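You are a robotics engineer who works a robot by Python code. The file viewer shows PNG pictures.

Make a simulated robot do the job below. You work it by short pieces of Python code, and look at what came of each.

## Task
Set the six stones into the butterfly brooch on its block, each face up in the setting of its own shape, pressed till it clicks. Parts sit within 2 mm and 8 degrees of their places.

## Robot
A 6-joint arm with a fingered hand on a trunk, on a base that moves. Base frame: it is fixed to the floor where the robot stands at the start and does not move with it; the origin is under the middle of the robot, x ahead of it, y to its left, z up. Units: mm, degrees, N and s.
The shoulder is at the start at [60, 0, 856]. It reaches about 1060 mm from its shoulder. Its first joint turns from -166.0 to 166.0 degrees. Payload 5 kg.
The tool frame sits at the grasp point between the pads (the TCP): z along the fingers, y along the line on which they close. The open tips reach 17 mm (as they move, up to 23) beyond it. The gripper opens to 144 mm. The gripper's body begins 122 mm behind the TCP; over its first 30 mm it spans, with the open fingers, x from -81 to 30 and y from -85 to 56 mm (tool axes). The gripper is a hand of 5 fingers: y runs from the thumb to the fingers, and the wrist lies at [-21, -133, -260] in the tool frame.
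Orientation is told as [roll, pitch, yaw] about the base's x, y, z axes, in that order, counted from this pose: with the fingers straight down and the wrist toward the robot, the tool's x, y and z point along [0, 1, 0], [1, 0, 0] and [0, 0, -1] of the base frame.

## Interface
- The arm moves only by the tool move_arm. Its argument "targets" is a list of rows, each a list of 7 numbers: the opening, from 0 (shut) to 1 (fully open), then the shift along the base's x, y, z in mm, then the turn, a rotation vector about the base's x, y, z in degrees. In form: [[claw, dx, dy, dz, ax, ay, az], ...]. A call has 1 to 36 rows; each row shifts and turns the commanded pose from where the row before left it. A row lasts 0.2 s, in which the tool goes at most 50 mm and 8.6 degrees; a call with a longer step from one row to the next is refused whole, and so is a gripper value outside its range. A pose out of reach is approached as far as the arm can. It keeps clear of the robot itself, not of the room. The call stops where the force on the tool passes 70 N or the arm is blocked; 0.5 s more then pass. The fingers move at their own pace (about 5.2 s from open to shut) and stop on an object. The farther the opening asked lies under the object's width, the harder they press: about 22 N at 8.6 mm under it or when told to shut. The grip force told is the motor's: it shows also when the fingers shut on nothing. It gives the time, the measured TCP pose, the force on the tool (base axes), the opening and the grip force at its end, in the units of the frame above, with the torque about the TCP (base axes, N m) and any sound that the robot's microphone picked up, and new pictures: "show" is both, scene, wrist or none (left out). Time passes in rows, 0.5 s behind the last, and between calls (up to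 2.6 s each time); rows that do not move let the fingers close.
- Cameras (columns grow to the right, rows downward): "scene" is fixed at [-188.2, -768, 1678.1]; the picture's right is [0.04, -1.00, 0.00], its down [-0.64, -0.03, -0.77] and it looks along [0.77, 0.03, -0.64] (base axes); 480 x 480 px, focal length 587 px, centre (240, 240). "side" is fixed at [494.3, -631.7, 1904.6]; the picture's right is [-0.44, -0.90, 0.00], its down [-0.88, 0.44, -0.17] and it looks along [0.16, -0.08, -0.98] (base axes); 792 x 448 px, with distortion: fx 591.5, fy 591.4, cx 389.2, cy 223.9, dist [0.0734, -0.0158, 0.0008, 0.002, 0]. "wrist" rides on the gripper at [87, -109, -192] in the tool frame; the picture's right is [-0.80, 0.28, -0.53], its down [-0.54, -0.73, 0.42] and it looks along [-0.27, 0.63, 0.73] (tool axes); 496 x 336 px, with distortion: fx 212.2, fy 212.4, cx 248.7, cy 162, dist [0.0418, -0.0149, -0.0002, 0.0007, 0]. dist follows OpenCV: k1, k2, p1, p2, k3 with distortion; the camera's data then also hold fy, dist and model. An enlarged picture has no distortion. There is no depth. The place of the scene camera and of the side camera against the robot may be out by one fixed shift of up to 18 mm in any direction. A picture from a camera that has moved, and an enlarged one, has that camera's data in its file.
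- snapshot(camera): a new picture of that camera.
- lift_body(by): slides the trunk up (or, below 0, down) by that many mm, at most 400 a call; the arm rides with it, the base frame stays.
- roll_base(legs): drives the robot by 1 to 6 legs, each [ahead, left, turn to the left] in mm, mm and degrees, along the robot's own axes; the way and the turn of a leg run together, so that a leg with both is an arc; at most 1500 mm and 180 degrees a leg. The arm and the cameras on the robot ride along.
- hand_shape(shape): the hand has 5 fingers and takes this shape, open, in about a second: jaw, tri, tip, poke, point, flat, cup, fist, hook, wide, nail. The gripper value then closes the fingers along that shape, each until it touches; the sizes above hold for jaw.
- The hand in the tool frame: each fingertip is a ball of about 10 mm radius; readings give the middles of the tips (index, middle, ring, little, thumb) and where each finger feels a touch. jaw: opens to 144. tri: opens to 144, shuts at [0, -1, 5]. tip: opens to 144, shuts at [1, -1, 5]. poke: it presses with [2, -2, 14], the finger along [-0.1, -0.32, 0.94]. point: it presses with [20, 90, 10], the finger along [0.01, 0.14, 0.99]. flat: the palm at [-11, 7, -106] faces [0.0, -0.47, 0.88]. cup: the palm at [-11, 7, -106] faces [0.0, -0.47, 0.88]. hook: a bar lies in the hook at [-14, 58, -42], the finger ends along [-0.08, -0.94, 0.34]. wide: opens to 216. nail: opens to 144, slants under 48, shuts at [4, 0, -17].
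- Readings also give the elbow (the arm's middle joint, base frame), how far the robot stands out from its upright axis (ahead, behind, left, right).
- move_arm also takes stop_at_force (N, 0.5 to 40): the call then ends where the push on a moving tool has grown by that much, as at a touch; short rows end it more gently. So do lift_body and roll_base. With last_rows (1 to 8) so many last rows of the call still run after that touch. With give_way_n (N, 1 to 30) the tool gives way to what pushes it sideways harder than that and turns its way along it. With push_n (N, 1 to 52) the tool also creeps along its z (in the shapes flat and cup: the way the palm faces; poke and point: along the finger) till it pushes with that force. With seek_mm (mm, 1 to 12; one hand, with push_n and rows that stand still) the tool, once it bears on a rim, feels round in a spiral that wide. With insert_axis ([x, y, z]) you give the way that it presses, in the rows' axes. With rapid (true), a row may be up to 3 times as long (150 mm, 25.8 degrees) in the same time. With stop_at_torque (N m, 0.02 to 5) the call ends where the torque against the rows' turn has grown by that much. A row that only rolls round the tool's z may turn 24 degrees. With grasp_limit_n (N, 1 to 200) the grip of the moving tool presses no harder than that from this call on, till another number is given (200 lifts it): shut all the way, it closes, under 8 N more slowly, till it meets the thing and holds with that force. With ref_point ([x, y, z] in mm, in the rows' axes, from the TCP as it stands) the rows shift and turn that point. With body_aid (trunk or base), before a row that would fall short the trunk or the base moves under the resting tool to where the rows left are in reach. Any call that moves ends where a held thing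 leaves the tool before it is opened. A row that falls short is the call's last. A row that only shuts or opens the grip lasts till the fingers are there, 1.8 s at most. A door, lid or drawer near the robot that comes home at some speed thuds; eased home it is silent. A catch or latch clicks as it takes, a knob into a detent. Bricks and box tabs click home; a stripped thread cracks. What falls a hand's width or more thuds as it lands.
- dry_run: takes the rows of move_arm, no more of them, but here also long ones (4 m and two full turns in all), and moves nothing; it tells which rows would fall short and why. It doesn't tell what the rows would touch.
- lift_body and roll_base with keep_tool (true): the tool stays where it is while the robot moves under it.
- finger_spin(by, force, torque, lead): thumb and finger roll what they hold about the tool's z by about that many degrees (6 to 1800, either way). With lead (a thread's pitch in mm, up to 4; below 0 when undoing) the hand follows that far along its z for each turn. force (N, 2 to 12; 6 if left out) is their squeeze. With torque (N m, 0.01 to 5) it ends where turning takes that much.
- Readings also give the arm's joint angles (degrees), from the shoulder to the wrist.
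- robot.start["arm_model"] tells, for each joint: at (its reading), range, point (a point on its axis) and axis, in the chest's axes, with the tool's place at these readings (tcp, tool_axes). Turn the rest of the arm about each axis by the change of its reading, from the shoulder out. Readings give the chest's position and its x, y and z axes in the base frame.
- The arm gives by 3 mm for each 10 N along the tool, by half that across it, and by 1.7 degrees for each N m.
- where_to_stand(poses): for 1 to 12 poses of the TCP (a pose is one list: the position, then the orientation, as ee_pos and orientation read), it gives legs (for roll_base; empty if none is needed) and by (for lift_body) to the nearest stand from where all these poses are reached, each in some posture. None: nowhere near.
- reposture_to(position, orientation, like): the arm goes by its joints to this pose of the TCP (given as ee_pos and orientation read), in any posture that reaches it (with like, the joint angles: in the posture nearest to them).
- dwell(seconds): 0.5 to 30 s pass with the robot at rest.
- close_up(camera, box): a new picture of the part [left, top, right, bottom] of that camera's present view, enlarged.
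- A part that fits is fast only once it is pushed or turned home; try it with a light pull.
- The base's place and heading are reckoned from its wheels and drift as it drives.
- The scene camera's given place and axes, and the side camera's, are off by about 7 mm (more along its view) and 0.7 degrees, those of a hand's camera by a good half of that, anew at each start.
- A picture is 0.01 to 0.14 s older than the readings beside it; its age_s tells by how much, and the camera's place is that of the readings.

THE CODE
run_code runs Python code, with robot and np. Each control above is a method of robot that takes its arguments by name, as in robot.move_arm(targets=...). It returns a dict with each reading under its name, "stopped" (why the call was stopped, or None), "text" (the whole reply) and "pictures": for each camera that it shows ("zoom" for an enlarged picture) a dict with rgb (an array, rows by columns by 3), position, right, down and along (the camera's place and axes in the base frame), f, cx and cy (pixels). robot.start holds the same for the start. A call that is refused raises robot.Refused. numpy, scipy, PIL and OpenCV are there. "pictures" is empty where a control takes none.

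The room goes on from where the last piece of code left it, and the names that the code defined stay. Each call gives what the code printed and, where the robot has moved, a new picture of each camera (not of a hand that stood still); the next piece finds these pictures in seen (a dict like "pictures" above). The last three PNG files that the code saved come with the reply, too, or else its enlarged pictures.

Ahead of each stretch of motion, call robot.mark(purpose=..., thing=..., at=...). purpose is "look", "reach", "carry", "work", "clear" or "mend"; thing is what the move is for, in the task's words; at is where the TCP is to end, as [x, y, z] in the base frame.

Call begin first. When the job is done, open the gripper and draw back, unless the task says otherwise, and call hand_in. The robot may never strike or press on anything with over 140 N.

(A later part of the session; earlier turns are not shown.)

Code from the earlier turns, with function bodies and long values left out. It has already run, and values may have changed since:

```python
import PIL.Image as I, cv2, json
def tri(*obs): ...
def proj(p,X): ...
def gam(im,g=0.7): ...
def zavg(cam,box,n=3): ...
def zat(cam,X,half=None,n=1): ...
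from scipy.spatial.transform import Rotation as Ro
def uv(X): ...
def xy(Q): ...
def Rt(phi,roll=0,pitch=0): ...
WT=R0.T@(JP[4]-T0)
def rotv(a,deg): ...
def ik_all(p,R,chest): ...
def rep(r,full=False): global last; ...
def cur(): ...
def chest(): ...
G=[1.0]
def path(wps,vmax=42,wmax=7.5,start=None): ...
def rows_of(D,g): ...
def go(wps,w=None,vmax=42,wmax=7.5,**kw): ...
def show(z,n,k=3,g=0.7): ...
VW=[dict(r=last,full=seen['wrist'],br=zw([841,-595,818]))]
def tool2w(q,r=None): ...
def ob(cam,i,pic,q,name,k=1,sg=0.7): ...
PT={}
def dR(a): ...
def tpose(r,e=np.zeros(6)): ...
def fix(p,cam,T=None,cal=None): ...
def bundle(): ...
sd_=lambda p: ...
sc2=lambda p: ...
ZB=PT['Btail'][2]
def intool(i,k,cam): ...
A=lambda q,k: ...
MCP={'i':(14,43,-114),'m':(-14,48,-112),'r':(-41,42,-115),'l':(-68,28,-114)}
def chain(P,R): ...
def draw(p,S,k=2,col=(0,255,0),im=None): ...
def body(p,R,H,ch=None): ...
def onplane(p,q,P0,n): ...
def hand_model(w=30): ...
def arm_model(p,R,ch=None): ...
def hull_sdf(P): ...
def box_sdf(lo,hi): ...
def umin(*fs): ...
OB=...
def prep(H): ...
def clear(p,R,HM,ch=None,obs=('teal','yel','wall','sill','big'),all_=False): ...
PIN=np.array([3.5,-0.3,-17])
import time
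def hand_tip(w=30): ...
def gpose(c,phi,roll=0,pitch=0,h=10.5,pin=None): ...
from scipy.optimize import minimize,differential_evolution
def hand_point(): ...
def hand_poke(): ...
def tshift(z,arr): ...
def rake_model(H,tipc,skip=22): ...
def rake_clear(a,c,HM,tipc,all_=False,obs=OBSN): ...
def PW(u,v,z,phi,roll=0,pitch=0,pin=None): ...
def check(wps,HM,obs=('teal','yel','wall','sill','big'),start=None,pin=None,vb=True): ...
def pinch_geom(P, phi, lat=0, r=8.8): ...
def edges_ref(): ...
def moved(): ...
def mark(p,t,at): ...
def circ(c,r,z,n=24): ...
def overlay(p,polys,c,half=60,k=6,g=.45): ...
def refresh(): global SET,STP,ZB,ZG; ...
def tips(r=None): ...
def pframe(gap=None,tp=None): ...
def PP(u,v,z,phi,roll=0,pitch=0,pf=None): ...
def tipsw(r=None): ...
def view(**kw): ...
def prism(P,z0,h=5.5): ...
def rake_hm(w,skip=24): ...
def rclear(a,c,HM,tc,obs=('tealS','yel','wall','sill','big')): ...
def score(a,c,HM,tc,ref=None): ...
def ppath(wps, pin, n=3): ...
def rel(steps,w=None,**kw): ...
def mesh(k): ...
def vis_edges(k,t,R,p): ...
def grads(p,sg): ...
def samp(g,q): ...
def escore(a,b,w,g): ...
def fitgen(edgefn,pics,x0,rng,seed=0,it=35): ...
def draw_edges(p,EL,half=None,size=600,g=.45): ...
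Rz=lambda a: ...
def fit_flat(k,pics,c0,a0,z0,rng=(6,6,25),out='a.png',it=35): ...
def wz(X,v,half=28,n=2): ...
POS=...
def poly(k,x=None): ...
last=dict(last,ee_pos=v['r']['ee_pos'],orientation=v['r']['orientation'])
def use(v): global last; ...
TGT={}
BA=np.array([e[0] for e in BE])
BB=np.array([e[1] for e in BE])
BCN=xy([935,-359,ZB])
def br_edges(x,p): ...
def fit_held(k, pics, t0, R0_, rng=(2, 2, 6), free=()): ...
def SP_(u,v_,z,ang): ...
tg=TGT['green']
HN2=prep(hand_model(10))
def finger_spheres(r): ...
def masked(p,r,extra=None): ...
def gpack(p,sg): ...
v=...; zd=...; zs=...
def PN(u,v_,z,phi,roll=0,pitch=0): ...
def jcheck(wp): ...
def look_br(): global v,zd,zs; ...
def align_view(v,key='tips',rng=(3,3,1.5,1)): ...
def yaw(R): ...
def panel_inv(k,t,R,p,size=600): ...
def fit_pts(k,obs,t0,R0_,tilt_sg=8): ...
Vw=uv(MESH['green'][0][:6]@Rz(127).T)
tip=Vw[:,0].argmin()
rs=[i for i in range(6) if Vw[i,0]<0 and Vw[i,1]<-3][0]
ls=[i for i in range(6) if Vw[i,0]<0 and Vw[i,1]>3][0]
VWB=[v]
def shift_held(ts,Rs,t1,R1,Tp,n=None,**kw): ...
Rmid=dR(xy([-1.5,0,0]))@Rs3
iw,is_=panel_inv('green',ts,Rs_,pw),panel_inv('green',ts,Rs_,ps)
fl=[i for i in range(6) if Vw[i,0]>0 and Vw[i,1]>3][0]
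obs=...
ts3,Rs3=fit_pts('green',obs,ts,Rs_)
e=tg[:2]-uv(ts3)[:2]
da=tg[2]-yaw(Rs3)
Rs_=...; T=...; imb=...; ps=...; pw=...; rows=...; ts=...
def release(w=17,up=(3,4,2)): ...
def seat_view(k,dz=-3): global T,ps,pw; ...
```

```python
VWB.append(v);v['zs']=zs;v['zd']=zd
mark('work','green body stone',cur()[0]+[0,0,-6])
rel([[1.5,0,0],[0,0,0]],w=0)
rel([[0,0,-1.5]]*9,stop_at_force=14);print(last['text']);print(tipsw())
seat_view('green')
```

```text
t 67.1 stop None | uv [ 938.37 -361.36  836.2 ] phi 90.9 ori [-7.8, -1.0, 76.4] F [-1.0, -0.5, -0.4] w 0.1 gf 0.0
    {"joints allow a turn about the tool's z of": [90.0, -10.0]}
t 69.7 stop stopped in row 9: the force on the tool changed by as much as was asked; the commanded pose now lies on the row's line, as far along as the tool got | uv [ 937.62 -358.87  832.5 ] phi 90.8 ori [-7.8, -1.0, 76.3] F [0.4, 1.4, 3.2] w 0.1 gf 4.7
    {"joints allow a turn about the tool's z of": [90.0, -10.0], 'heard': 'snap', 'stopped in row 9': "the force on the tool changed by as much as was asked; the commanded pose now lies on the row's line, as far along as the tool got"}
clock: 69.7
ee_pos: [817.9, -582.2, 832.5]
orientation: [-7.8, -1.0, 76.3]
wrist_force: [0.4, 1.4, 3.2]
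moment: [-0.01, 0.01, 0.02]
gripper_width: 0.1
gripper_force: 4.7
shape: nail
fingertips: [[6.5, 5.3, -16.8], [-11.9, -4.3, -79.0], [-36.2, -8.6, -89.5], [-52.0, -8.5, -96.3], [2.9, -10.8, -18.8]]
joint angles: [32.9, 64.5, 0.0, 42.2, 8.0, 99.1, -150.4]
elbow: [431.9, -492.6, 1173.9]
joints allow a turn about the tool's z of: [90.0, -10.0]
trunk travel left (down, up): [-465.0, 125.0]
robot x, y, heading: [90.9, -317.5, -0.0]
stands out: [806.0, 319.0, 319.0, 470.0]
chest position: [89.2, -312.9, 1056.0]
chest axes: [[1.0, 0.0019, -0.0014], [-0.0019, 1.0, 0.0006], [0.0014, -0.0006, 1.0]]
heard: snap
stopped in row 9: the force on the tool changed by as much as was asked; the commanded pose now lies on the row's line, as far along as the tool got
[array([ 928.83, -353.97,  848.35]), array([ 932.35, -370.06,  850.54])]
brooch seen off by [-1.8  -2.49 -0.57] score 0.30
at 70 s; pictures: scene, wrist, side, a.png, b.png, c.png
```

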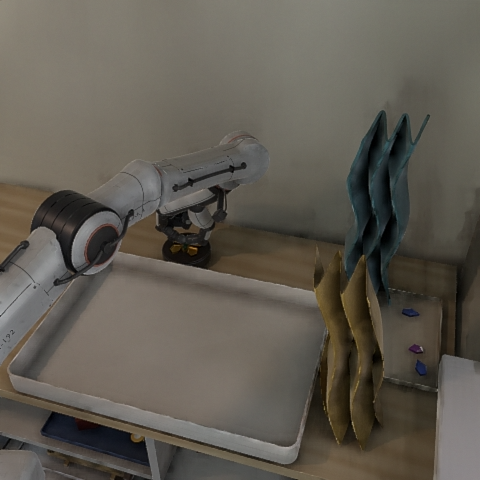

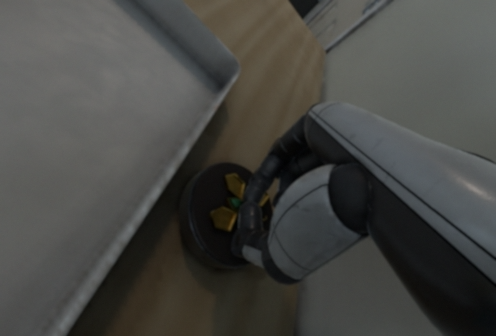

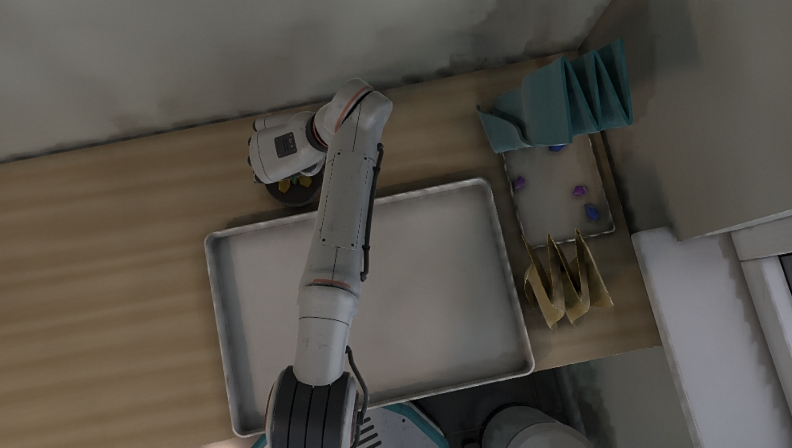

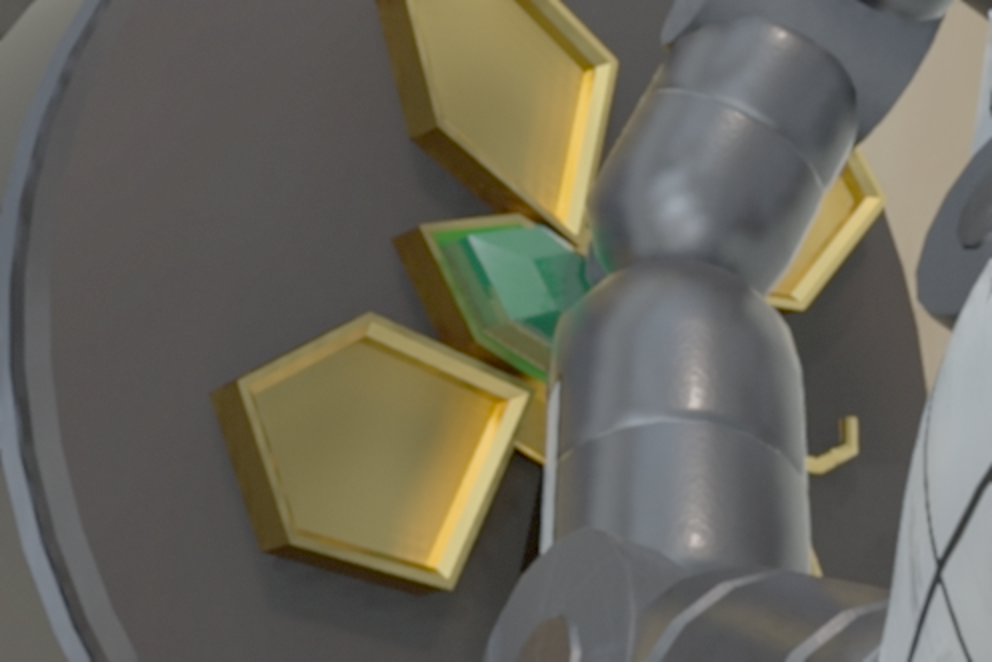

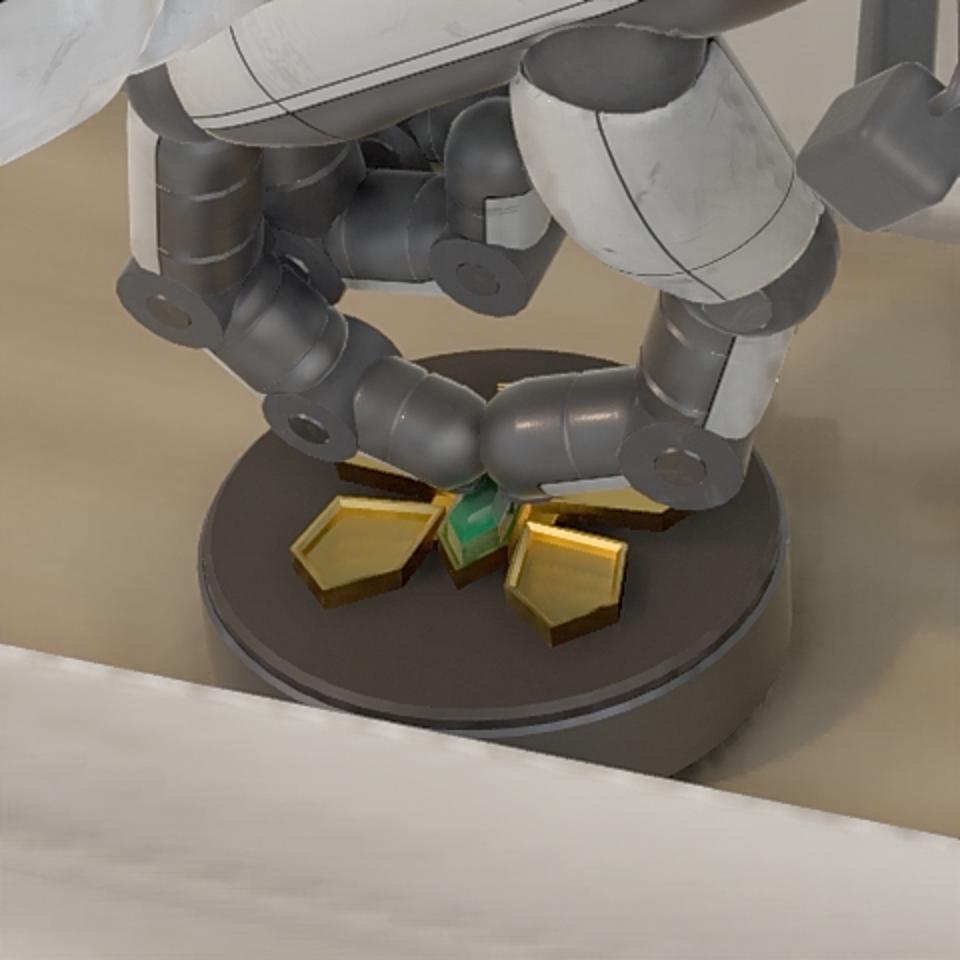

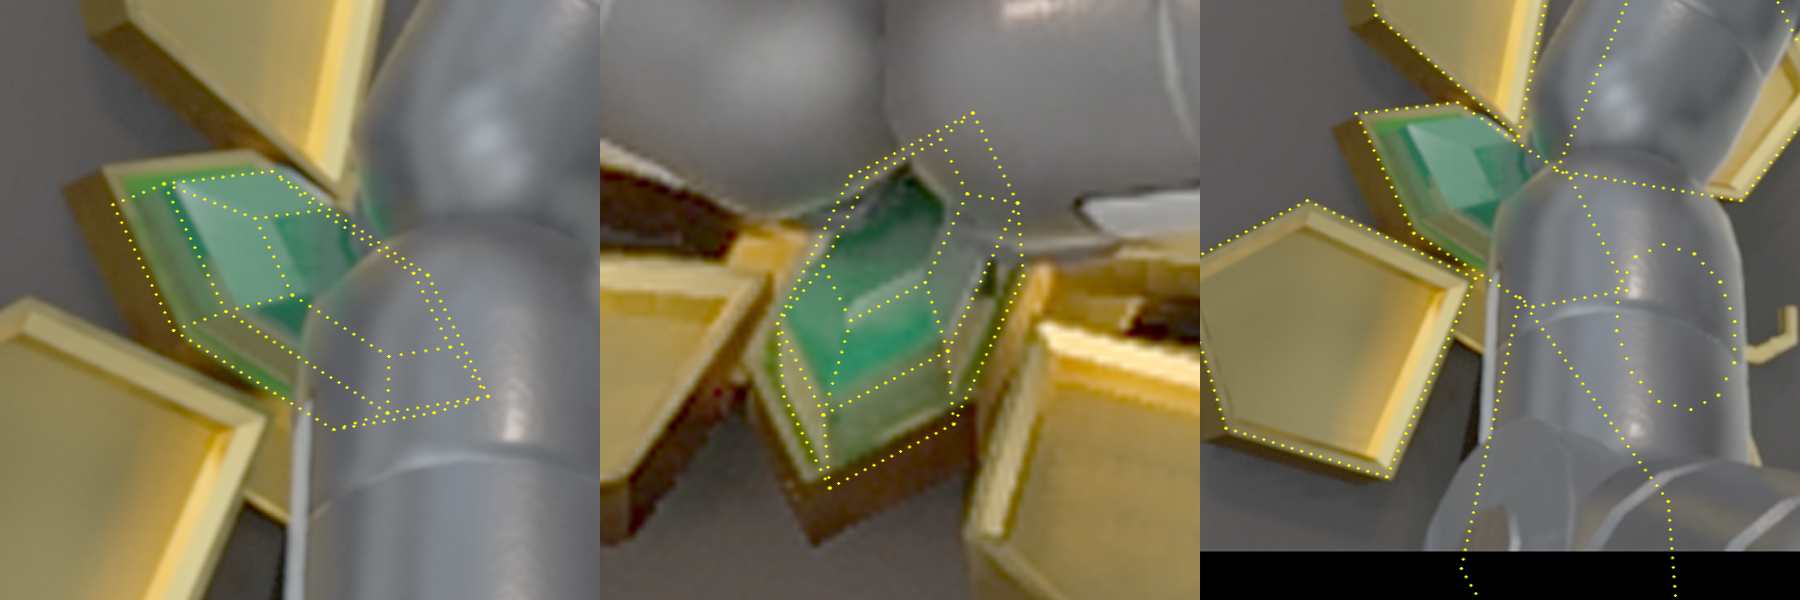

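```python
for w_ in VWB:
    i=len(VW);VW.append(w_);p=fix(w_['tips'],'wrist',tpose(w_['ra']))
    for n in('BLR1','BLR2','BLR3','BLR4','BLL1','BLL4','Btail'): ob('wrist',i,w_['tips'],proj(p,PT[n])[0],n,1,1.2)
for j,q in enumerate([(520,301),(492,166),(631,138),(661,275)]): ob('side',4,VW[4]['zd'],q,'H%d'%j,1.5,.7)
old={n:PT[n].copy() for n in PT};bundle()
dB=np.mean([uv(PT[n]-old[n]) for n in PT if n[0]=='B'],0);dS=np.mean([uv(PT[n]-old[n]) for n in PT if n[0]=='S'],0);print(dB,dS,uv(PT['Xtf']-old['Xtf']),uv(PT['Xf2']),uv(PT['Xf3']),PT['Hth'],PT['Hix'])
```

```text
out wrist 0 BUL2 [-2.35 -1.33]
  out wrist 0 BLL3 [2.7  3.44]
cost 58.85637678218303 265
{'side': array([-10.54,  11.33,   4.8 ,   0.1 ,   0.28,   0.06]), 'scene': array([-12.75,  14.32,   9.35,   0.29,  -0.38,   0.1 ]), 'wrist': array([ 0.9 ,  3.73,  2.52,  0.  , -0.2 ,  0.42])}
[[ 0.25 -0.3   0.14 -0.05 -0.05 -0.02]
 [-0.18 -0.02 -0.    0.04  0.03 -0.06]
 [ 0.31 -0.29 -0.11 -0.06 -0.04  0.05]
 [-0.53  0.28 -0.22  0.    0.02 -0.03]
 [ 0.07  0.45  0.1  -0.01  0.    0.  ]
 [ 1.03 -0.38  0.28 -0.01  0.    0.01]
 [-0.36 -0.07 -0.14  0.   -0.    0.01]
 [-0.35  0.33 -0.04  0.   -0.   -0.  ]]
[ 0.02 -1.42 -0.42] [-0.21 -0.36 -0.18] [ 0.17 -0.47 -1.05] [ 900.03 -785.57  810.9 ] [ 893.99 -820.71  811.75] [  3.09 -26.45 -17.82] [  3.56  26.07 -16.32]
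at 70 s; pictures: none, as the robot has not moved
```

```python
ZG=PT['Sb0'][2];ZB=PT['Btail'][2];ZF=ZG-5.5
for k in TGT: TGT[k][:2]+=dB[:2]
for k in POS: POS[k][:2]+=dS[:2]
BA=BA+xy(dB);BB=BB+xy(dB);BCN=BCN+xy(dB);print(ZG,ZB,ZF)
q0=uv(tool2w(PIN))
wp=[PN(q0[0]-2,q0[1],q0[2]+14,90,-8,0),PN(890,-395,890,60,-4,2),PN(820,-480,915,-10,4,8),PN(780,-560,925,-85,12,8)]
check(wp,HN2,pin=PIN);J=jcheck(wp)
mark('reach','the stones at the back of the tray',wp[-1][0])
go(wp,w=100,vmax=40,wmax=8)
rep(robot.hand_shape(shape='point'));G[0]=1.0;print(last['fingertips'])
v=view();v['hs']=zavg('scene',[190,190,320,320],1);v['hd']=zavg('side',[360,150,520,280],1);VW.append(v)
HPt=hand_point();S=body(*tpose(v['r']),HPt)
I.fromarray(draw(sc2(v['hs']),S,2)).save('a.png');I.fromarray(draw(fix(v['full'],'wrist',tpose(v['r'])),S[:sum(len(HPt[k]) for k in('thumb','index','rest'))],3)).save('b.png')
zd=zat('side',[841,-598,803],n=2);show(zd,'c.png',1.5,.6)
```

```text
810.1882113487897 831.5895051189763 804.6882113487897
    (45.2, 'big:thumb', array([ 885., -400.,  892.]))
    (70.3, 'yel:palm', array([ 785., -547.,  924.]))
    (83.7, 'wall:rest', array([ 932., -360.,  849.]))
    (89.6, 'teal:index', array([ 780., -560.,  925.]))
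rows 28 min j6 30 max step [ 1.  5.  7.  7.  6. 12.] end [ 38.  20. 105. -47.  43.  81.]
t 75.7 stop None | uv [ 779.82 -559.06  905.7 ] phi -84.9 ori [12.0, 7.9, -99.4] F [0.0, -0.1, 1.2] w 100.2 gf 0.1
    {"joints allow a turn about the tool's z of": [170.0, -30.0]}
t 77.3 stop None | uv [ 779.55 -558.82  906.2 ] phi -84.9 ori [11.9, 7.9, -99.4] F [0.6, 0.1, 0.5] w 0.1 gf 0.0
[[19.7, 91.8, -1.5], [-13.3, -11.2, -73.8], [-35.7, -13.6, -84.6], [-53.6, -15.1, -89.6], [25.5, 46.9, -37.3]]
at 77 s; pictures: scene, wrist, side, a.png, b.png, c.png
```

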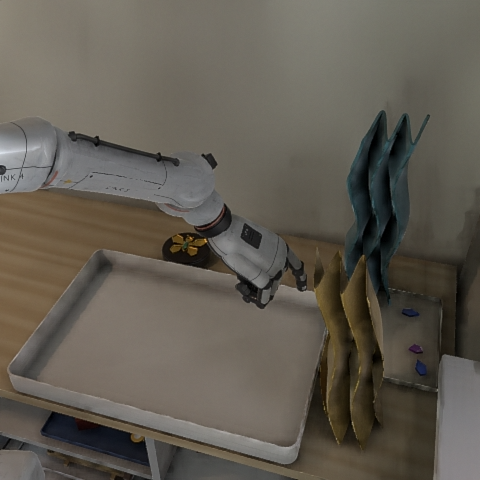

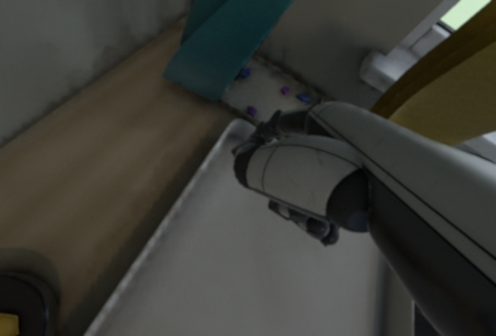

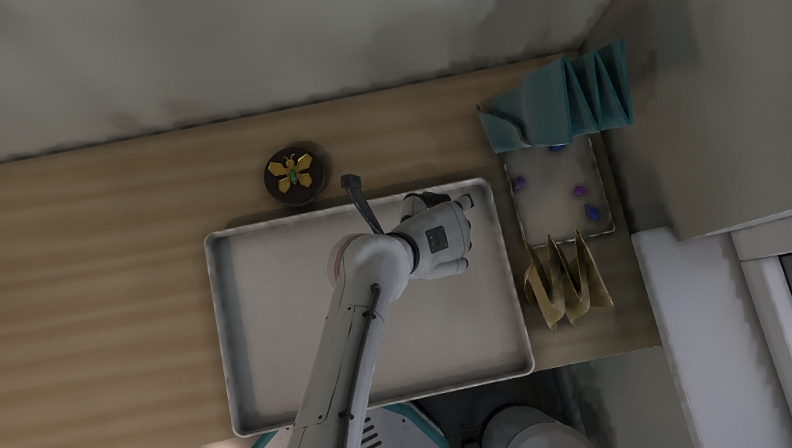

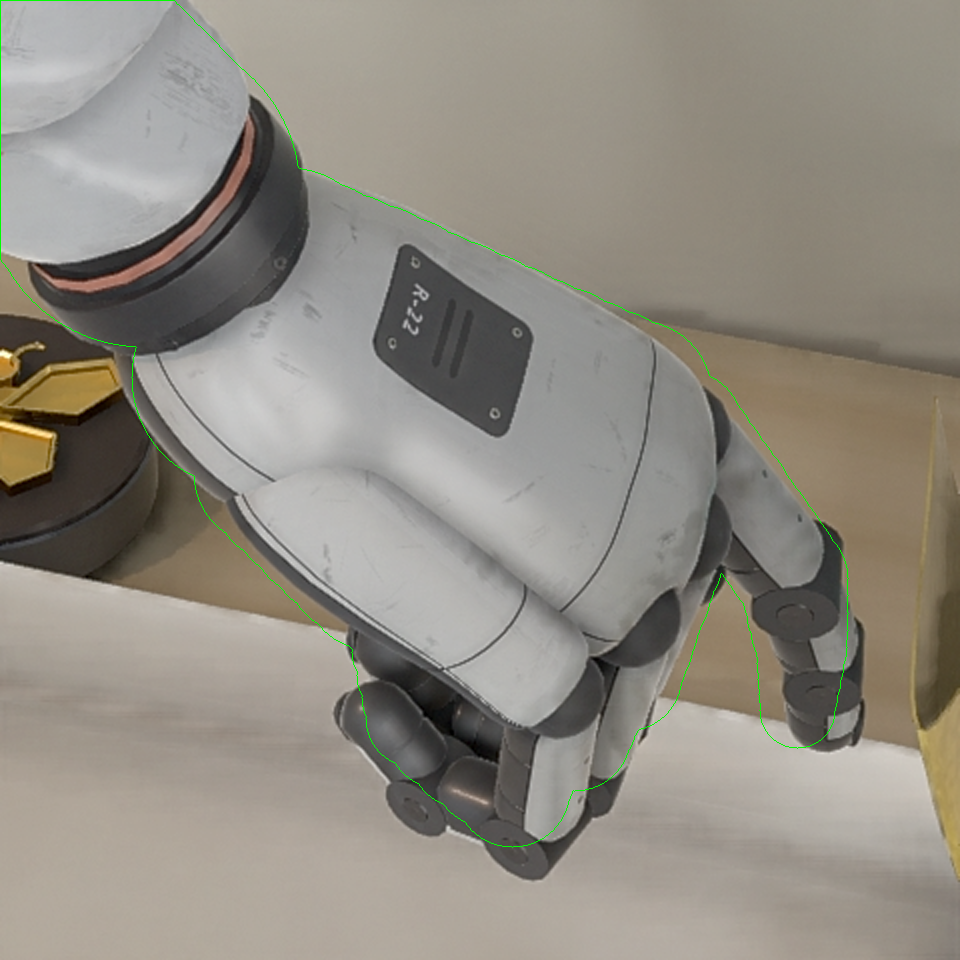

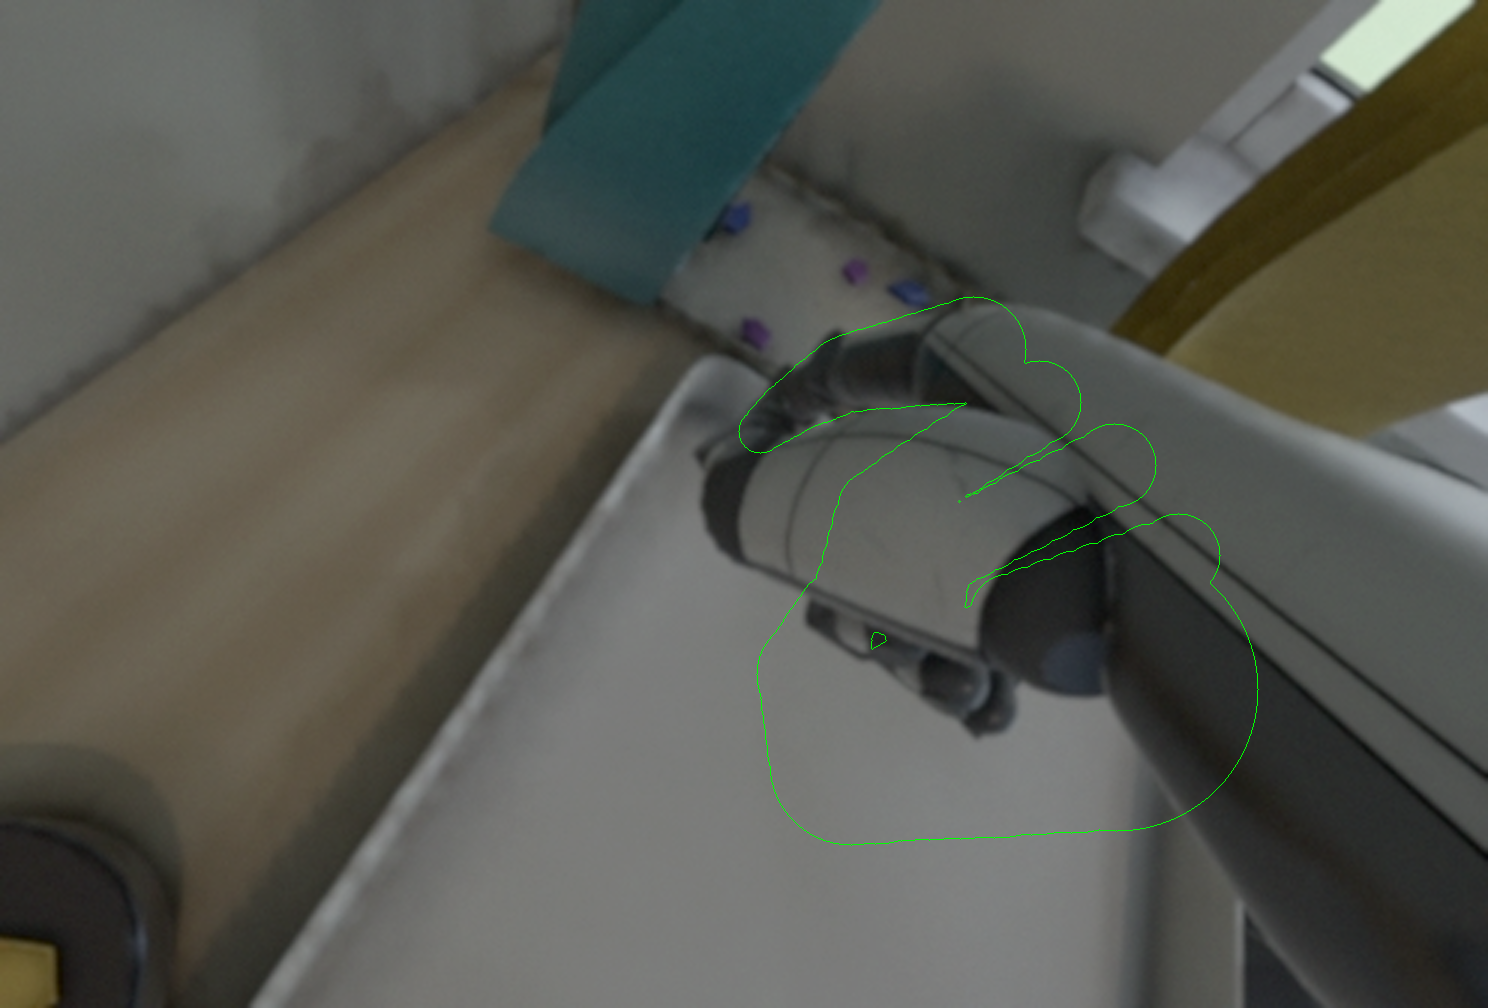

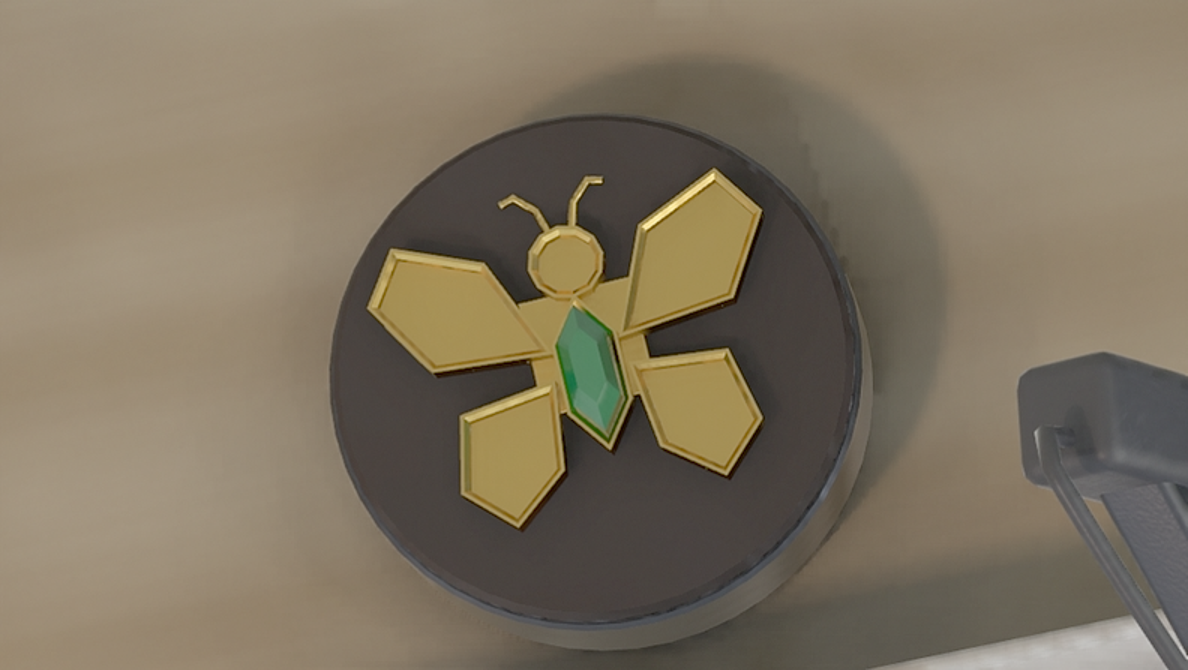

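```python
TIP=np.array([19.7,91.8,-1.5])
def hand_point():
    H=hand_model(30)
    H['thumb']=chain([(2,-42,-135),(12,-28,-112),(21,-14,-90),(26,18,-58),(25.5,46.9,-37.3)],[19,19,15,14,11.5])
    H['index']=chain([MCP['i'],(18,78,-64),(19,87,-32),TIP],[13,14,12.5,10])
    H['rest']=np.vstack([chain([MCP['m'],(-14,35,-48),(-13,4,-48),(-13.3,-11,-74)],[12,15,13,10]),chain([MCP['r'],(-38,27,-53),(-36,-3,-57),(-35.7,-13.6,-85)],[12,15,13,10]),chain([MCP['l'],(-66,18,-61),(-57,-9,-66),(-53.6,-15,-90)],[12,15,13,10])])
    return H
HPt=hand_point();S=body(*tpose(v['r']),HPt)
I.fromarray(draw(sd_(v['hd']),S,1.5)).save('a.png');I.fromarray(draw(fix(v['full'],'wrist',tpose(v['r'])),S[:sum(len(HPt[k]) for k in('thumb','index','rest'))],2)).save('b.png')
t0=time.time();HN=prep(hand_model(28))
print('      ',*['%-13d'%u for u in range(735,826,15)])
for v_ in range(-780,-886,-15):
    row=[]
    for u in range(735,826,15):
        ok=[(phi,ro) for phi in range(-110,-19,10) for ro in range(-40,11,5) if clear(*gpose(xy([u,v_,805]),phi,ro,h=11),HN,obs=('teal','yel','big'))[0]>=9]
        row.append('%4d..%4d/%-3d'%(min(o[0] for o in ok),max(o[0] for o in ok),max(o[1] for o in ok)) if ok else ' '*14)
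    print(v_,*row)
print(time.time()-t0)
```

```text
735           750           765           780           795           810           825          
-780                                               -20.. -20/-35                                             
-795  -90.. -30/-20  -90.. -30/-10  -90.. -20/-5   -90.. -20/-5   -90.. -70/0    -90.. -80/5    -90.. -90/10 
-810  -80.. -40/-20  -80.. -30/-20  -80.. -30/-15  -70.. -20/-20  -80.. -70/-10                              
-825  -70.. -40/-30  -70.. -40/-25  -70.. -30/-25  -60.. -30/-25                                             
-840  -70.. -50/-30  -60.. -40/-30  -60.. -40/-30                                                            
-855  -60.. -50/-40  -60.. -50/-35  -50.. -40/-35                                                            
-870  -60.. -60/-40  -50.. -50/-40  -50.. -50/-40                                                            
-885                                                                                                         
14.74524450302124
at 77 s; pictures: a.png, b.png
```

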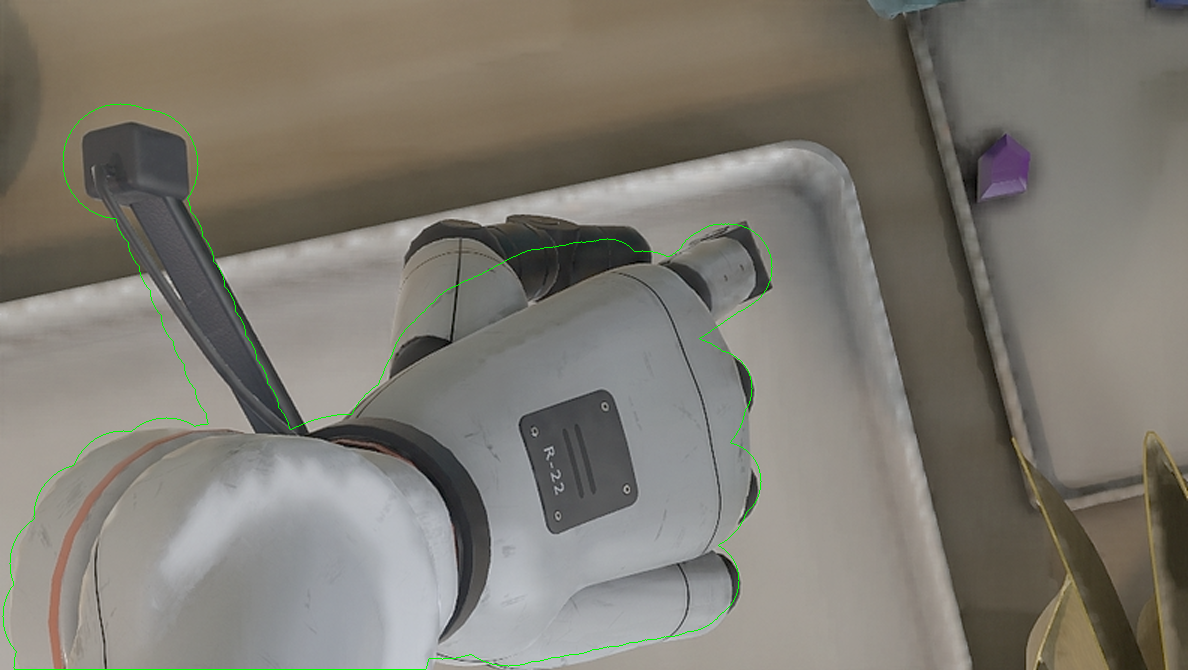

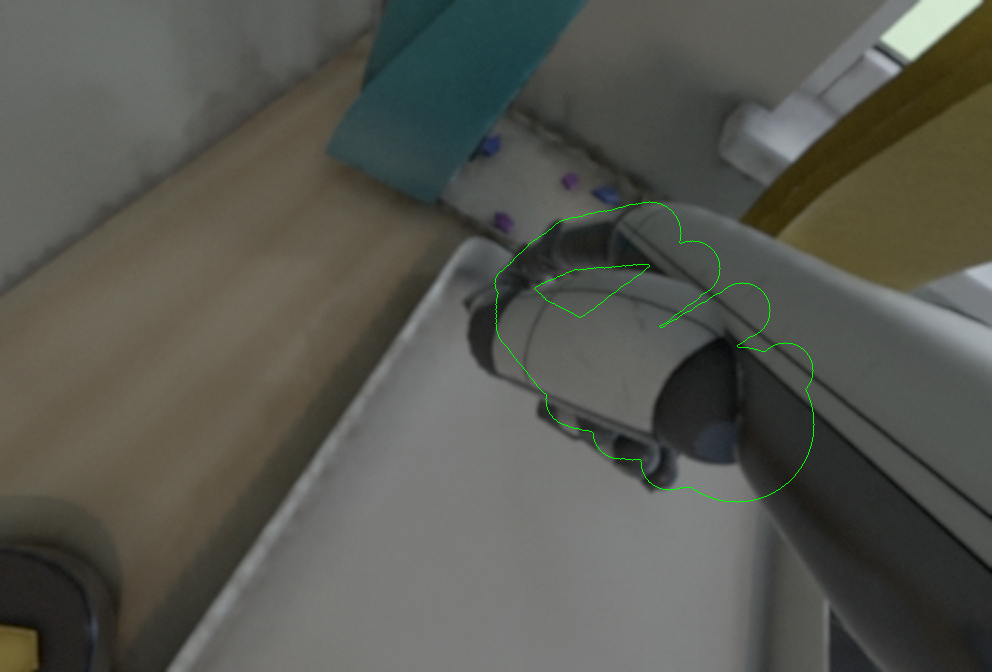

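```python
HP=rake_model(HPt,TIP,14);HPr=rake_model(HPt,TIP,20)
def pscore(a,c,HM,cap_=25,obs=('tealS','yel','wall','sill','big'),ref=None):
    R=Rt(*a);p=xy(c)-R@TIP;r=clear(p,R,HM,obs=obs)
    S,lab=HM;m=np.linalg.norm(S[:,:3]-TIP,axis=1)>28;fl=((p+S[m,:3]@R.T)[:,2]-S[m,3]).min()-813
    return -min(r[0],fl*3,cap_)+(0 if ref is None else 0.04*np.degrees(Ro.from_matrix(R@ref.T).magnitude()))
def pbest(c,HM=HP,seed=1,bounds=[(-150,10),(-50,60),(-40,60)],**kw):
    r=differential_evolution(lambda a:pscore(a,c,HM,**kw),bounds,seed=seed,popsize=12,maxiter=25,tol=0,polish=False);R=Rt(*r.x);p=xy(c)-R@TIP
    print(c,r.x.round(),round(-r.fun,1),clear(p,R,HM,obs=('teal','tealS','yel','big'),all_=True),'W',uv(p+R@WT).round(),'finger dir',uv(R@[0,.14,.99]));return r.x
t0=time.time()
for c in([892,-864,822],[835,-777,822],[797,-884,822],[752,-895,822],[800,-800,822],[760,-800,822]): pbest(c,ref=Rt(-94,25,3),obs=('teal','yel','big','wall','sill'))
for sd in(1,2): pbest([912,-769,822],HPr,seed=sd)
print(time.time()-t0)
```

```text
[892, -864, 822] [-64.  12. -20.] 7.2 [(7.5, 'tealS:thumb'), (8.7, 'teal:thumb'), (8.8, 'yel:wrist'), (30.3, 'big:thumb')] W [ 680. -640.  978.] finger dir [ 0.38 -0.32 -0.87]
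[835, -777, 822] [-87.   7.  15.] 23.5 [(24.5, 'big:rest'), (24.7, 'teal:palm'), (26.9, 'yel:arm'), (29.0, 'tealS:palm')] W [ 757. -628. 1124.] finger dir [ 0.11  0.12 -0.99]
[797, -884, 822] [-108.   17.   -5.] 24.3 [(25.0, 'yel:palm'), (25.2, 'teal:cam'), (30.8, 'big:rest'), (49.0, 'tealS:cam')] W [ 762. -615. 1036.] finger dir [ 0.21 -0.3  -0.93]
[752, -895, 822] [-108.   -5.  -20.] 23.3 [(25.0, 'yel:palm'), (27.1, 'teal:cam'), (34.0, 'big:rest'), (41.9, 'tealS:cam')] W [ 826. -603.  991.] finger dir [-0.22 -0.42 -0.88]
[800, -800, 822] [-106.    6.   12.] 24.1 [(25.1, 'big:rest'), (25.1, 'yel:palm'), (33.3, 'teal:thumb'), (35.2, 'tealS:thumb')] W [ 782. -621. 1117.] finger dir [ 0.12  0.04 -0.99]
[760, -800, 822] [-72. -37.  16.] 22.2 [(25.1, 'yel:rest'), (25.2, 'teal:palm'), (27.7, 'big:thumb'), (27.9, 'tealS:palm')] W [ 833. -618. 1106.] finger dir [-0.6  -0.1  -0.79]
[912, -769, 822] [-29.  -5. -17.] -2.5 [(-28.3, 'teal:index'), (-2.5, 'big:thumb'), (-2.4, 'tealS:index'), (-2.1, 'yel:wrist')] W [ 648. -645. 1007.] finger dir [ 0.33 -0.28 -0.9 ]
[912, -769, 822] [-131.   46.   19.] -7.8 [(-21.6, 'teal:index'), (-7.8, 'big:rest'), (-7.7, 'tealS:thumb'), (109.9, 'yel:arm')] W [ 858. -504. 1037.] finger dir [ 0.6  -0.4  -0.69]
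20.684621572494507
at 77 s; pictures: none, as the robot has not moved
```

```python
i_=len(VW)-1;dd,ww=intool(i_,'hd','side'),intool(i_,'full','wrist')
print(tri((dd,A((452,264),1.5)),(ww,A((515,328),2))),tri((dd,A((540,222),1.5)),(ww,A((470,300),2))))
def hand_point():
    H=hand_model(30)
    H['thumb']=chain([(3,-45,-140),(16,-32,-116),(28,-18,-92),(27,22,-60),(25.5,46.9,-37.3)],[18,18,14,14,11.5])
    H['index']=chain([MCP['i'],(18,78,-64),(19,87,-32),TIP],[13,14,12.5,10])
    H['rest']=np.vstack([chain([MCP['m'],(-14,35,-48),(-13,4,-48),(-13.3,-11,-74)],[12,15,13,10]),chain([MCP['r'],(-38,27,-53),(-36,-3,-57),(-35.7,-13.6,-85)],[12,15,13,10]),chain([MCP['l'],(-66,18,-61),(-57,-9,-66),(-53.6,-15,-90)],[12,15,13,10])])
    return H
HPt=hand_point();HP=rake_model(HPt,TIP,14);HPr=rake_model(HPt,TIP,12)
def Rspin(a,tip):
    az,ti,sp=np.radians(a);d=np.array([np.sin(ti)*np.cos(az),np.sin(ti)*np.sin(az),-np.cos(ti)]);d=xy(d)
    h=tip-WT;h=h/np.linalg.norm(h);R1=Rt(np.degrees(az));g=R1@h;ax=np.cross(g,d)
    return rotv(d,np.degrees(sp))@Ro.from_rotvec(ax/np.linalg.norm(ax)*np.arccos(np.clip(g@d,-1,1))).as_matrix()@R1
def rbox(lo,hi,r):
    f=box_sdf([lo[0]+r,lo[1]+r,-1e4],[hi[0]-r,hi[1]-r,1e4]);return lambda Q:f(Q)-r
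_bo=rbox([490,-714],[855,-180],22)
def bigS(Q):
    a=abs(_bo(Q)+5)-5;b=Q[:,2]-843;return np.hypot(np.maximum(a,0),np.maximum(b,0))+np.minimum(np.maximum(a,b),0)
OB['big0']=OB['big'];OB['big']=lambda Q:np.hypot(np.maximum(_bo(Q),0),np.maximum(Q[:,2]-843,0))+np.minimum(np.maximum(_bo(Q),Q[:,2]-843),0)
def sc_R(R,c,HM,tip,obs,cap_=25):
    p=xy(c)-R@tip;r=clear(p,R,HM,obs=obs);S,lab=HM;m=np.linalg.norm(S[:,:3]-tip,axis=1)>28
    return min(r[0],(((p+S[m,:3]@R.T)[:,2]-S[m,3]).min()-813)*3,cap_)
def gsearch(c,HM,tip,obs,N=1500,top=4):
    rs=np.random.RandomState(0);Aa=np.c_[rs.uniform(-110,50,N),rs.uniform(5,72,N),rs.uniform(-180,180,N)]
    f=lambda a:-sc_R(Rspin(a,tip),c,HM,tip,obs);val=np.array([f(a) for a in Aa]);out=[]
    for i in np.argsort(val):
        if any(np.degrees(Ro.from_matrix(Rspin(Aa[i],tip)@Rspin(o[2],tip).T).magnitude())<30 for o in out): continue
        r=minimize(f,Aa[i],method='Nelder-Mead',options=dict(initial_simplex=np.vstack([Aa[i],Aa[i]+np.eye(3)*5]),maxfev=130));out.append((r.fun,r.x,Aa[i]))
        if len(out)>=top: break
    for fu,a,_ in sorted(out,key=lambda o:o[0]):
        R=Rspin(a,tip);p=xy(c)-R@tip;q=ik_all(p,R,chest())
        print('  %.1f'%-fu,a.round(),clear(p,R,HM,obs=obs,all_=True)[:3],'W',uv(p+R@WT).round(),'z',uv(R[:,2]),'q',q[1].round() if q else None)
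    return sorted(out,key=lambda o:o[0])
OS=('tealS','yel','wall','sill','big');t0=time.time()
print('point');o1=gsearch([911,-769.5,822],HPr,TIP,OS,top=5)
ti=np.array([.3,81,4.3]);print('open pinch index');o2=gsearch([911,-769.5,822],rake_model(hand_tip(142),ti,12),ti,OS,top=3)
tt=np.array([1,-82,4.]);print('open pinch thumb');o3=gsearch([911,-768.5,823],rake_model(hand_tip(142),tt,12),tt,OS,top=3)
print('blue2');o4=gsearch([892,-864,822],HP,TIP,OS,top=4)
print(time.time()-t0)
```

```text
(array([ 42.82, -13.75, -86.69]), [0.5, 0.5]) (array([ 47.81,  30.19, -35.51]), [0.6, 0.6])
point
  3.0 [-39.  50. 154.] [(3.0, 'tealS:index'), (7.4, 'big:rest'), (7.6, 'yel:cam')] W [ 708. -603. 1046.] z [ 0.95 -0.31 -0.07] q [ 49.  41.  91. 123.   6.  31.]
  3.0 [-38.  50. 156.] [(3.0, 'tealS:index'), (4.0, 'yel:cam'), (7.4, 'big:rest')] W [ 704. -606. 1045.] z [ 0.95 -0.31 -0.05] q [ 50.  41.  91. 122.   8.  32.]
  -5.5 [-48.  50.  26.] [(-5.5, 'tealS:index'), (-4.9, 'big:rest'), (57.9, 'yel:arm')] W [ 732. -573. 1042.] z [ 0.28  0.01 -0.96] q [ 46.  42.  90. -74.  19. 103.]
  -9.3 [-79.  56. 106.] [(-9.3, 'tealS:thumb'), (-1.6, 'big:rest'), (123.2, 'yel:arm')] W [ 858. -488. 1015.] z [ 0.77 -0.55 -0.33] q [  34.   56.   69.  -81.   48. -159.]
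  -9.4 [-76.  47.  67.] [(-9.4, 'big:rest'), (-9.4, 'tealS:index'), (97.8, 'yel:arm')] W [ 851. -524. 1057.] z [ 0.63 -0.17 -0.76] q [ 37.  54.  67. -60.  50. 138.]
open pinch index
  1.0 [-77.  44. 102.] [(1.0, 'tealS:index'), (14.8, 'big:rest'), (59.2, 'wall:thumb')] W [ 859. -539. 1068.] z [ 0.74 -0.45 -0.5 ] q [ 38.  55.  63. -60.  51. 172.]
  0.7 [-57.  50. 147.] [(0.7, 'tealS:index'), (1.7, 'big:rest'), (35.0, 'yel:cam')] W [ 769. -552. 1043.] z [ 0.82 -0.56 -0.12] q [  42.   45.   85.  -86.   21. -119.]
  0.5 [-78.  44.  99.] [(0.5, 'tealS:index'), (14.5, 'big:rest'), (57.2, 'wall:thumb')] W [ 863. -538. 1068.] z [ 0.73 -0.43 -0.52] q [ 38.  56.  61. -60.  52. 168.]
open pinch thumb
  0.0 [-29.  49.  58.] [(0.0, 'tealS:thumb'), (1.3, 'yel:arm'), (29.8, 'wall:index')] W [ 733. -672. 1002.] z [ 0.61 -0.19 -0.77] q [  53.   54.   75. -125.   21.  167.]
  -5.3 [-25.  55. -67.] [(-5.3, 'tealS:thumb'), (-5.0, 'yel:arm'), (4.8, 'big:cam')] W [ 711. -675.  979.] z [ 0.63 -0.52 -0.57] q [ 55.  55.  78. 104.  47. 156.]
  -13.4 [-41.  64. -43.] [(-13.4, 'tealS:rest'), (-3.7, 'big:cam'), (39.0, 'wall:index')] W [ 730. -608.  943.] z [ 0.5  -0.69 -0.52] q [ 49.  55.  83. 158.  53. 133.]
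blue2
  10.3 [-47.  64.   3.] [(10.3, 'tealS:thumb'), (10.3, 'yel:wrist'), (23.4, 'big:thumb')] W [ 679. -637.  971.] z [ 0.24 -0.31 -0.92] q [  54.   49.   90. -151.   26.  148.]
  7.4 [-46.  63.  17.] [(7.4, 'tealS:thumb'), (7.4, 'yel:wrist'), (30.2, 'big:thumb')] W [ 678. -642.  977.] z [ 0.35 -0.19 -0.92] q [  54.   49.   90. -151.   22.  164.]
  3.2 [  8.  57. 132.] [(3.2, 'sill:wrist'), (3.2, 'yel:arm'), (6.2, 'wall:cam')] W [ 606. -906. 1011.] z [ 0.75  0.66 -0.09] q [74. 73. 37. 37. 80. 15.]
  1.9 [-24.  27.  99.] [(1.9, 'yel:arm'), (2.1, 'tealS:thumb'), (71.1, 'wall:index')] W [ 749. -799. 1130.] z [ 0.59  0.46 -0.67] q [60. 67. 33. -7. 75. 51.]
14.173666000366211
at 77 s; pictures: none, as the robot has not moved
```

```python
OH=('teal','yel','wall','sill','big')
def plan_drag(c0,c1,rot,ref,z=822.7,obs=OH,HM=None,seed=1):
    HM=HM or HP
    def f(a):
        R=Rt(*a);return -min(sc_R(Rz(rot*t)@R,[*(np.array(c0)*(1-t)+np.array(c1)*t),z],HM,TIP,obs,20) for t in(0,.5,1))+0.03*np.degrees(Ro.from_matrix(R@ref.T).magnitude())
    r=differential_evolution(f,[(-150,10),(-50,50),(-35,45)],seed=seed,popsize=10,maxiter=22,tol=0,polish=False);R=Rt(*r.x)
    print(r.x.round(),round(-r.fun,1),clear(xy([*c0,z])-R@TIP,R,HM,obs=obs,all_=True)[:3],clear(xy([*c1,z])-Rz(rot)@R@TIP,Rz(rot)@R,HM,obs=obs,all_=True)[:3]);return R
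Rq=plan_drag(POS['purple2'][:2],(812,-799),21,cur()[1])
Rp=plan_drag(POS['purple1'][:2],(775,-808),-40,Rq)
use(v);c=POS['purple2'][:2]
wp=ppath([([812,-735,890],Rq),([c[0]-2,c[1]+4,845],Rq),([*c,827],Rq)],TIP);w_=check(wp,HP,obs=OH,pin=TIP)
mark('reach','purple lower-wing stone by the rim',wp[-1][0])
def tipw(r=None): return uv(tool2w(tips(r)[0],r))
def look_tray(c):
    global v,pw,ps,pd
    v=view();pw=wz(xy([*c,812]),v);ps=sc2(zat('scene',xy([c[0]+20,c[1]-18,785])));pd=sd_(zat('side',xy([c[0]+20,c[1]-18,785])))
    f=lambda p,k:cv2.resize(gam(p['rgb'],.45),None,fx=k,fy=k,interpolation=cv2.INTER_CUBIC)
    a,b,d=f(pw,1.8),f(ps,1.25),f(pd,1.3)[:,200:830];h=min(len(a),len(b),len(d));I.fromarray(np.hstack([a[:h],b[:h],d[:h]])).save('b.png');print('tip',tipw(),tipw(v['r']),last['fingertips'][0])
if min(x[0] for x in w_.values())>8:
    go(wp,vmax=28,wmax=6);look_tray(c)
```

```text
[-106.    7.    4.] 10.2 [(10.8, 'big:rest'), (11.0, 'teal:thumb'), (64.8, 'yel:arm')] [(11.7, 'yel:palm'), (15.3, 'big:rest'), (52.2, 'teal:palm')]
[-65. -18.  -7.] 8.3 [(10.0, 'yel:wrist'), (49.8, 'teal:palm'), (53.2, 'big:thumb')] [(9.7, 'teal:palm'), (9.9, 'big:rest'), (51.7, 'yel:rest')]
    (8.2, 'teal:palm', array([ 833., -773.,  846.]))
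    (15.0, 'big:rest', array([ 835., -778.,  827.]))
    (48.5, 'yel:rest', array([ 818., -747.,  883.]))
    (140.1, 'wall:cam', array([ 835., -778.,  827.]))
t 79.6 stop None | uv [ 840.61 -687.11  829.5 ] phi -105.9 ori [6.7, 4.4, -120.4] F [-0.5, -0.5, 0.2] w 0.1 gf 0.1
    {"joints allow a turn about the tool's z of": [40.0, -50.0]}
tip [ 834.45 -777.46  824.5 ] [ 835.49 -776.86  823.88] [18.9, 88.7, 0.4]
at 80 s; pictures: scene, wrist, side
```

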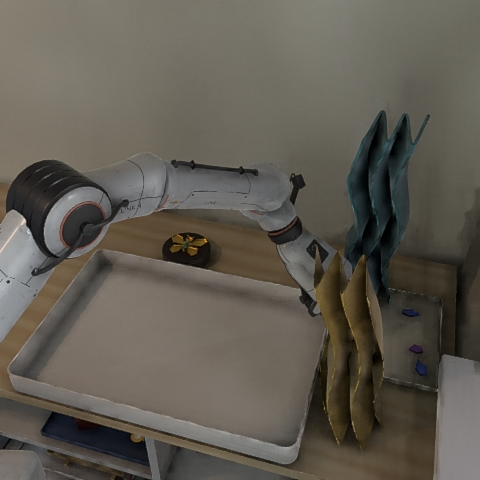

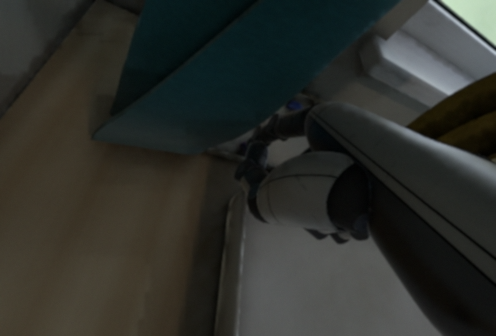

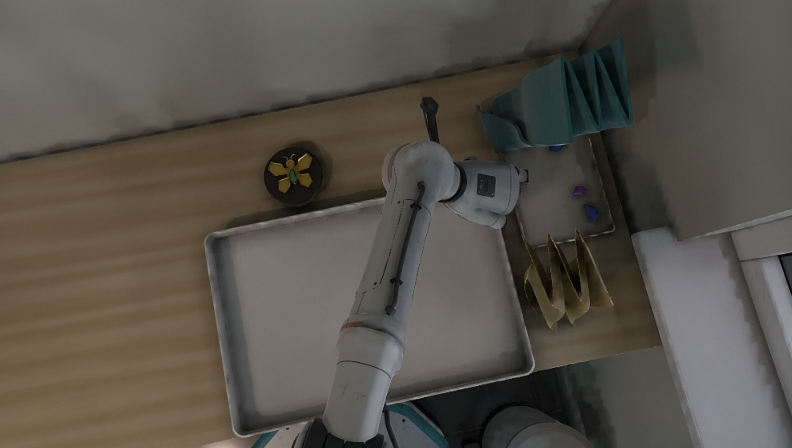

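```python
TIP=np.array([18.9,88.7,0.4])
def look_tray(c):
    global v,pw,ps,pd
    v=view();pw=wz(xy([*c,812]),v);ps=sc2(zat('scene',xy([c[0]+20,c[1]-18,785])));pd=sd_(zat('side',xy([c[0]+20,c[1]-18,785])))
    f=lambda p,k:cv2.resize(gam(p['rgb'],.45),None,fx=k,fy=k,interpolation=cv2.INTER_CUBIC)
    a,b,d=f(pw,1.5),f(ps,1.05),f(pd,1.12)[:,180:700];h=min(len(a),len(b),len(d));I.fromarray(np.hstack([a[:h],b[:h],d[:h]])).save('b.png');print('tip',tipw(),tipw(v['r']),last['fingertips'][0])
rel([[0,0,-.8]]*5,stop_at_force=2.5);print(tipw(),last['fingertips'][0])
if last.get('touch') and last['touch'][0]:
    q0=uv(tool2w(TIP));wp=ppath([([812,-799,q0[2]-.5],Rz(21)@cur()[1])],TIP);check(wp,HP,obs=OH,pin=TIP)
    mark('work','purple lower-wing stone by the rim',wp[-1][0]);go(wp,vmax=9,wmax=3)
look_tray(tipw()[:2])
```

```text
t 81.1 stop None | uv [ 841.66 -687.57  825.4 ] phi -106.1 ori [6.8, 4.0, -120.6] F [0.4, 0.0, 1.1] w 0.1 gf 0.0
    {'touch': [[18.8, 89.7, 9.8], None, None, None, None], "joints allow a turn about the tool's z of": [40.0, -50.0]}
[ 835.73 -778.82  821.09] [19.7, 89.4, 0.4]
    (9.7, 'teal:thumb', array([ 835., -778.,  821.]))
    (11.3, 'big:rest', array([ 835., -778.,  821.]))
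    (12.2, 'yel:palm', array([ 812., -799.,  821.]))
    (134.1, 'sill:rest', array([ 812., -799.,  821.]))
t 83.6 stop None | uv [ 785.9  -711.59  824.9 ] phi -85.5 ori [6.7, 3.9, -100.0] F [1.0, 0.1, 0.7] w 0.1 gf 0.0
    {'touch': [[18.6, 89.5, 9.4], None, None, None, None], "joints allow a turn about the tool's z of": [70.0, -20.0]}
tip [ 812.56 -798.63  821.27] [ 813.28 -797.57  821.54] [19.9, 88.9, -0.1]
at 84 s; pictures: scene, wrist, side, b.png
```

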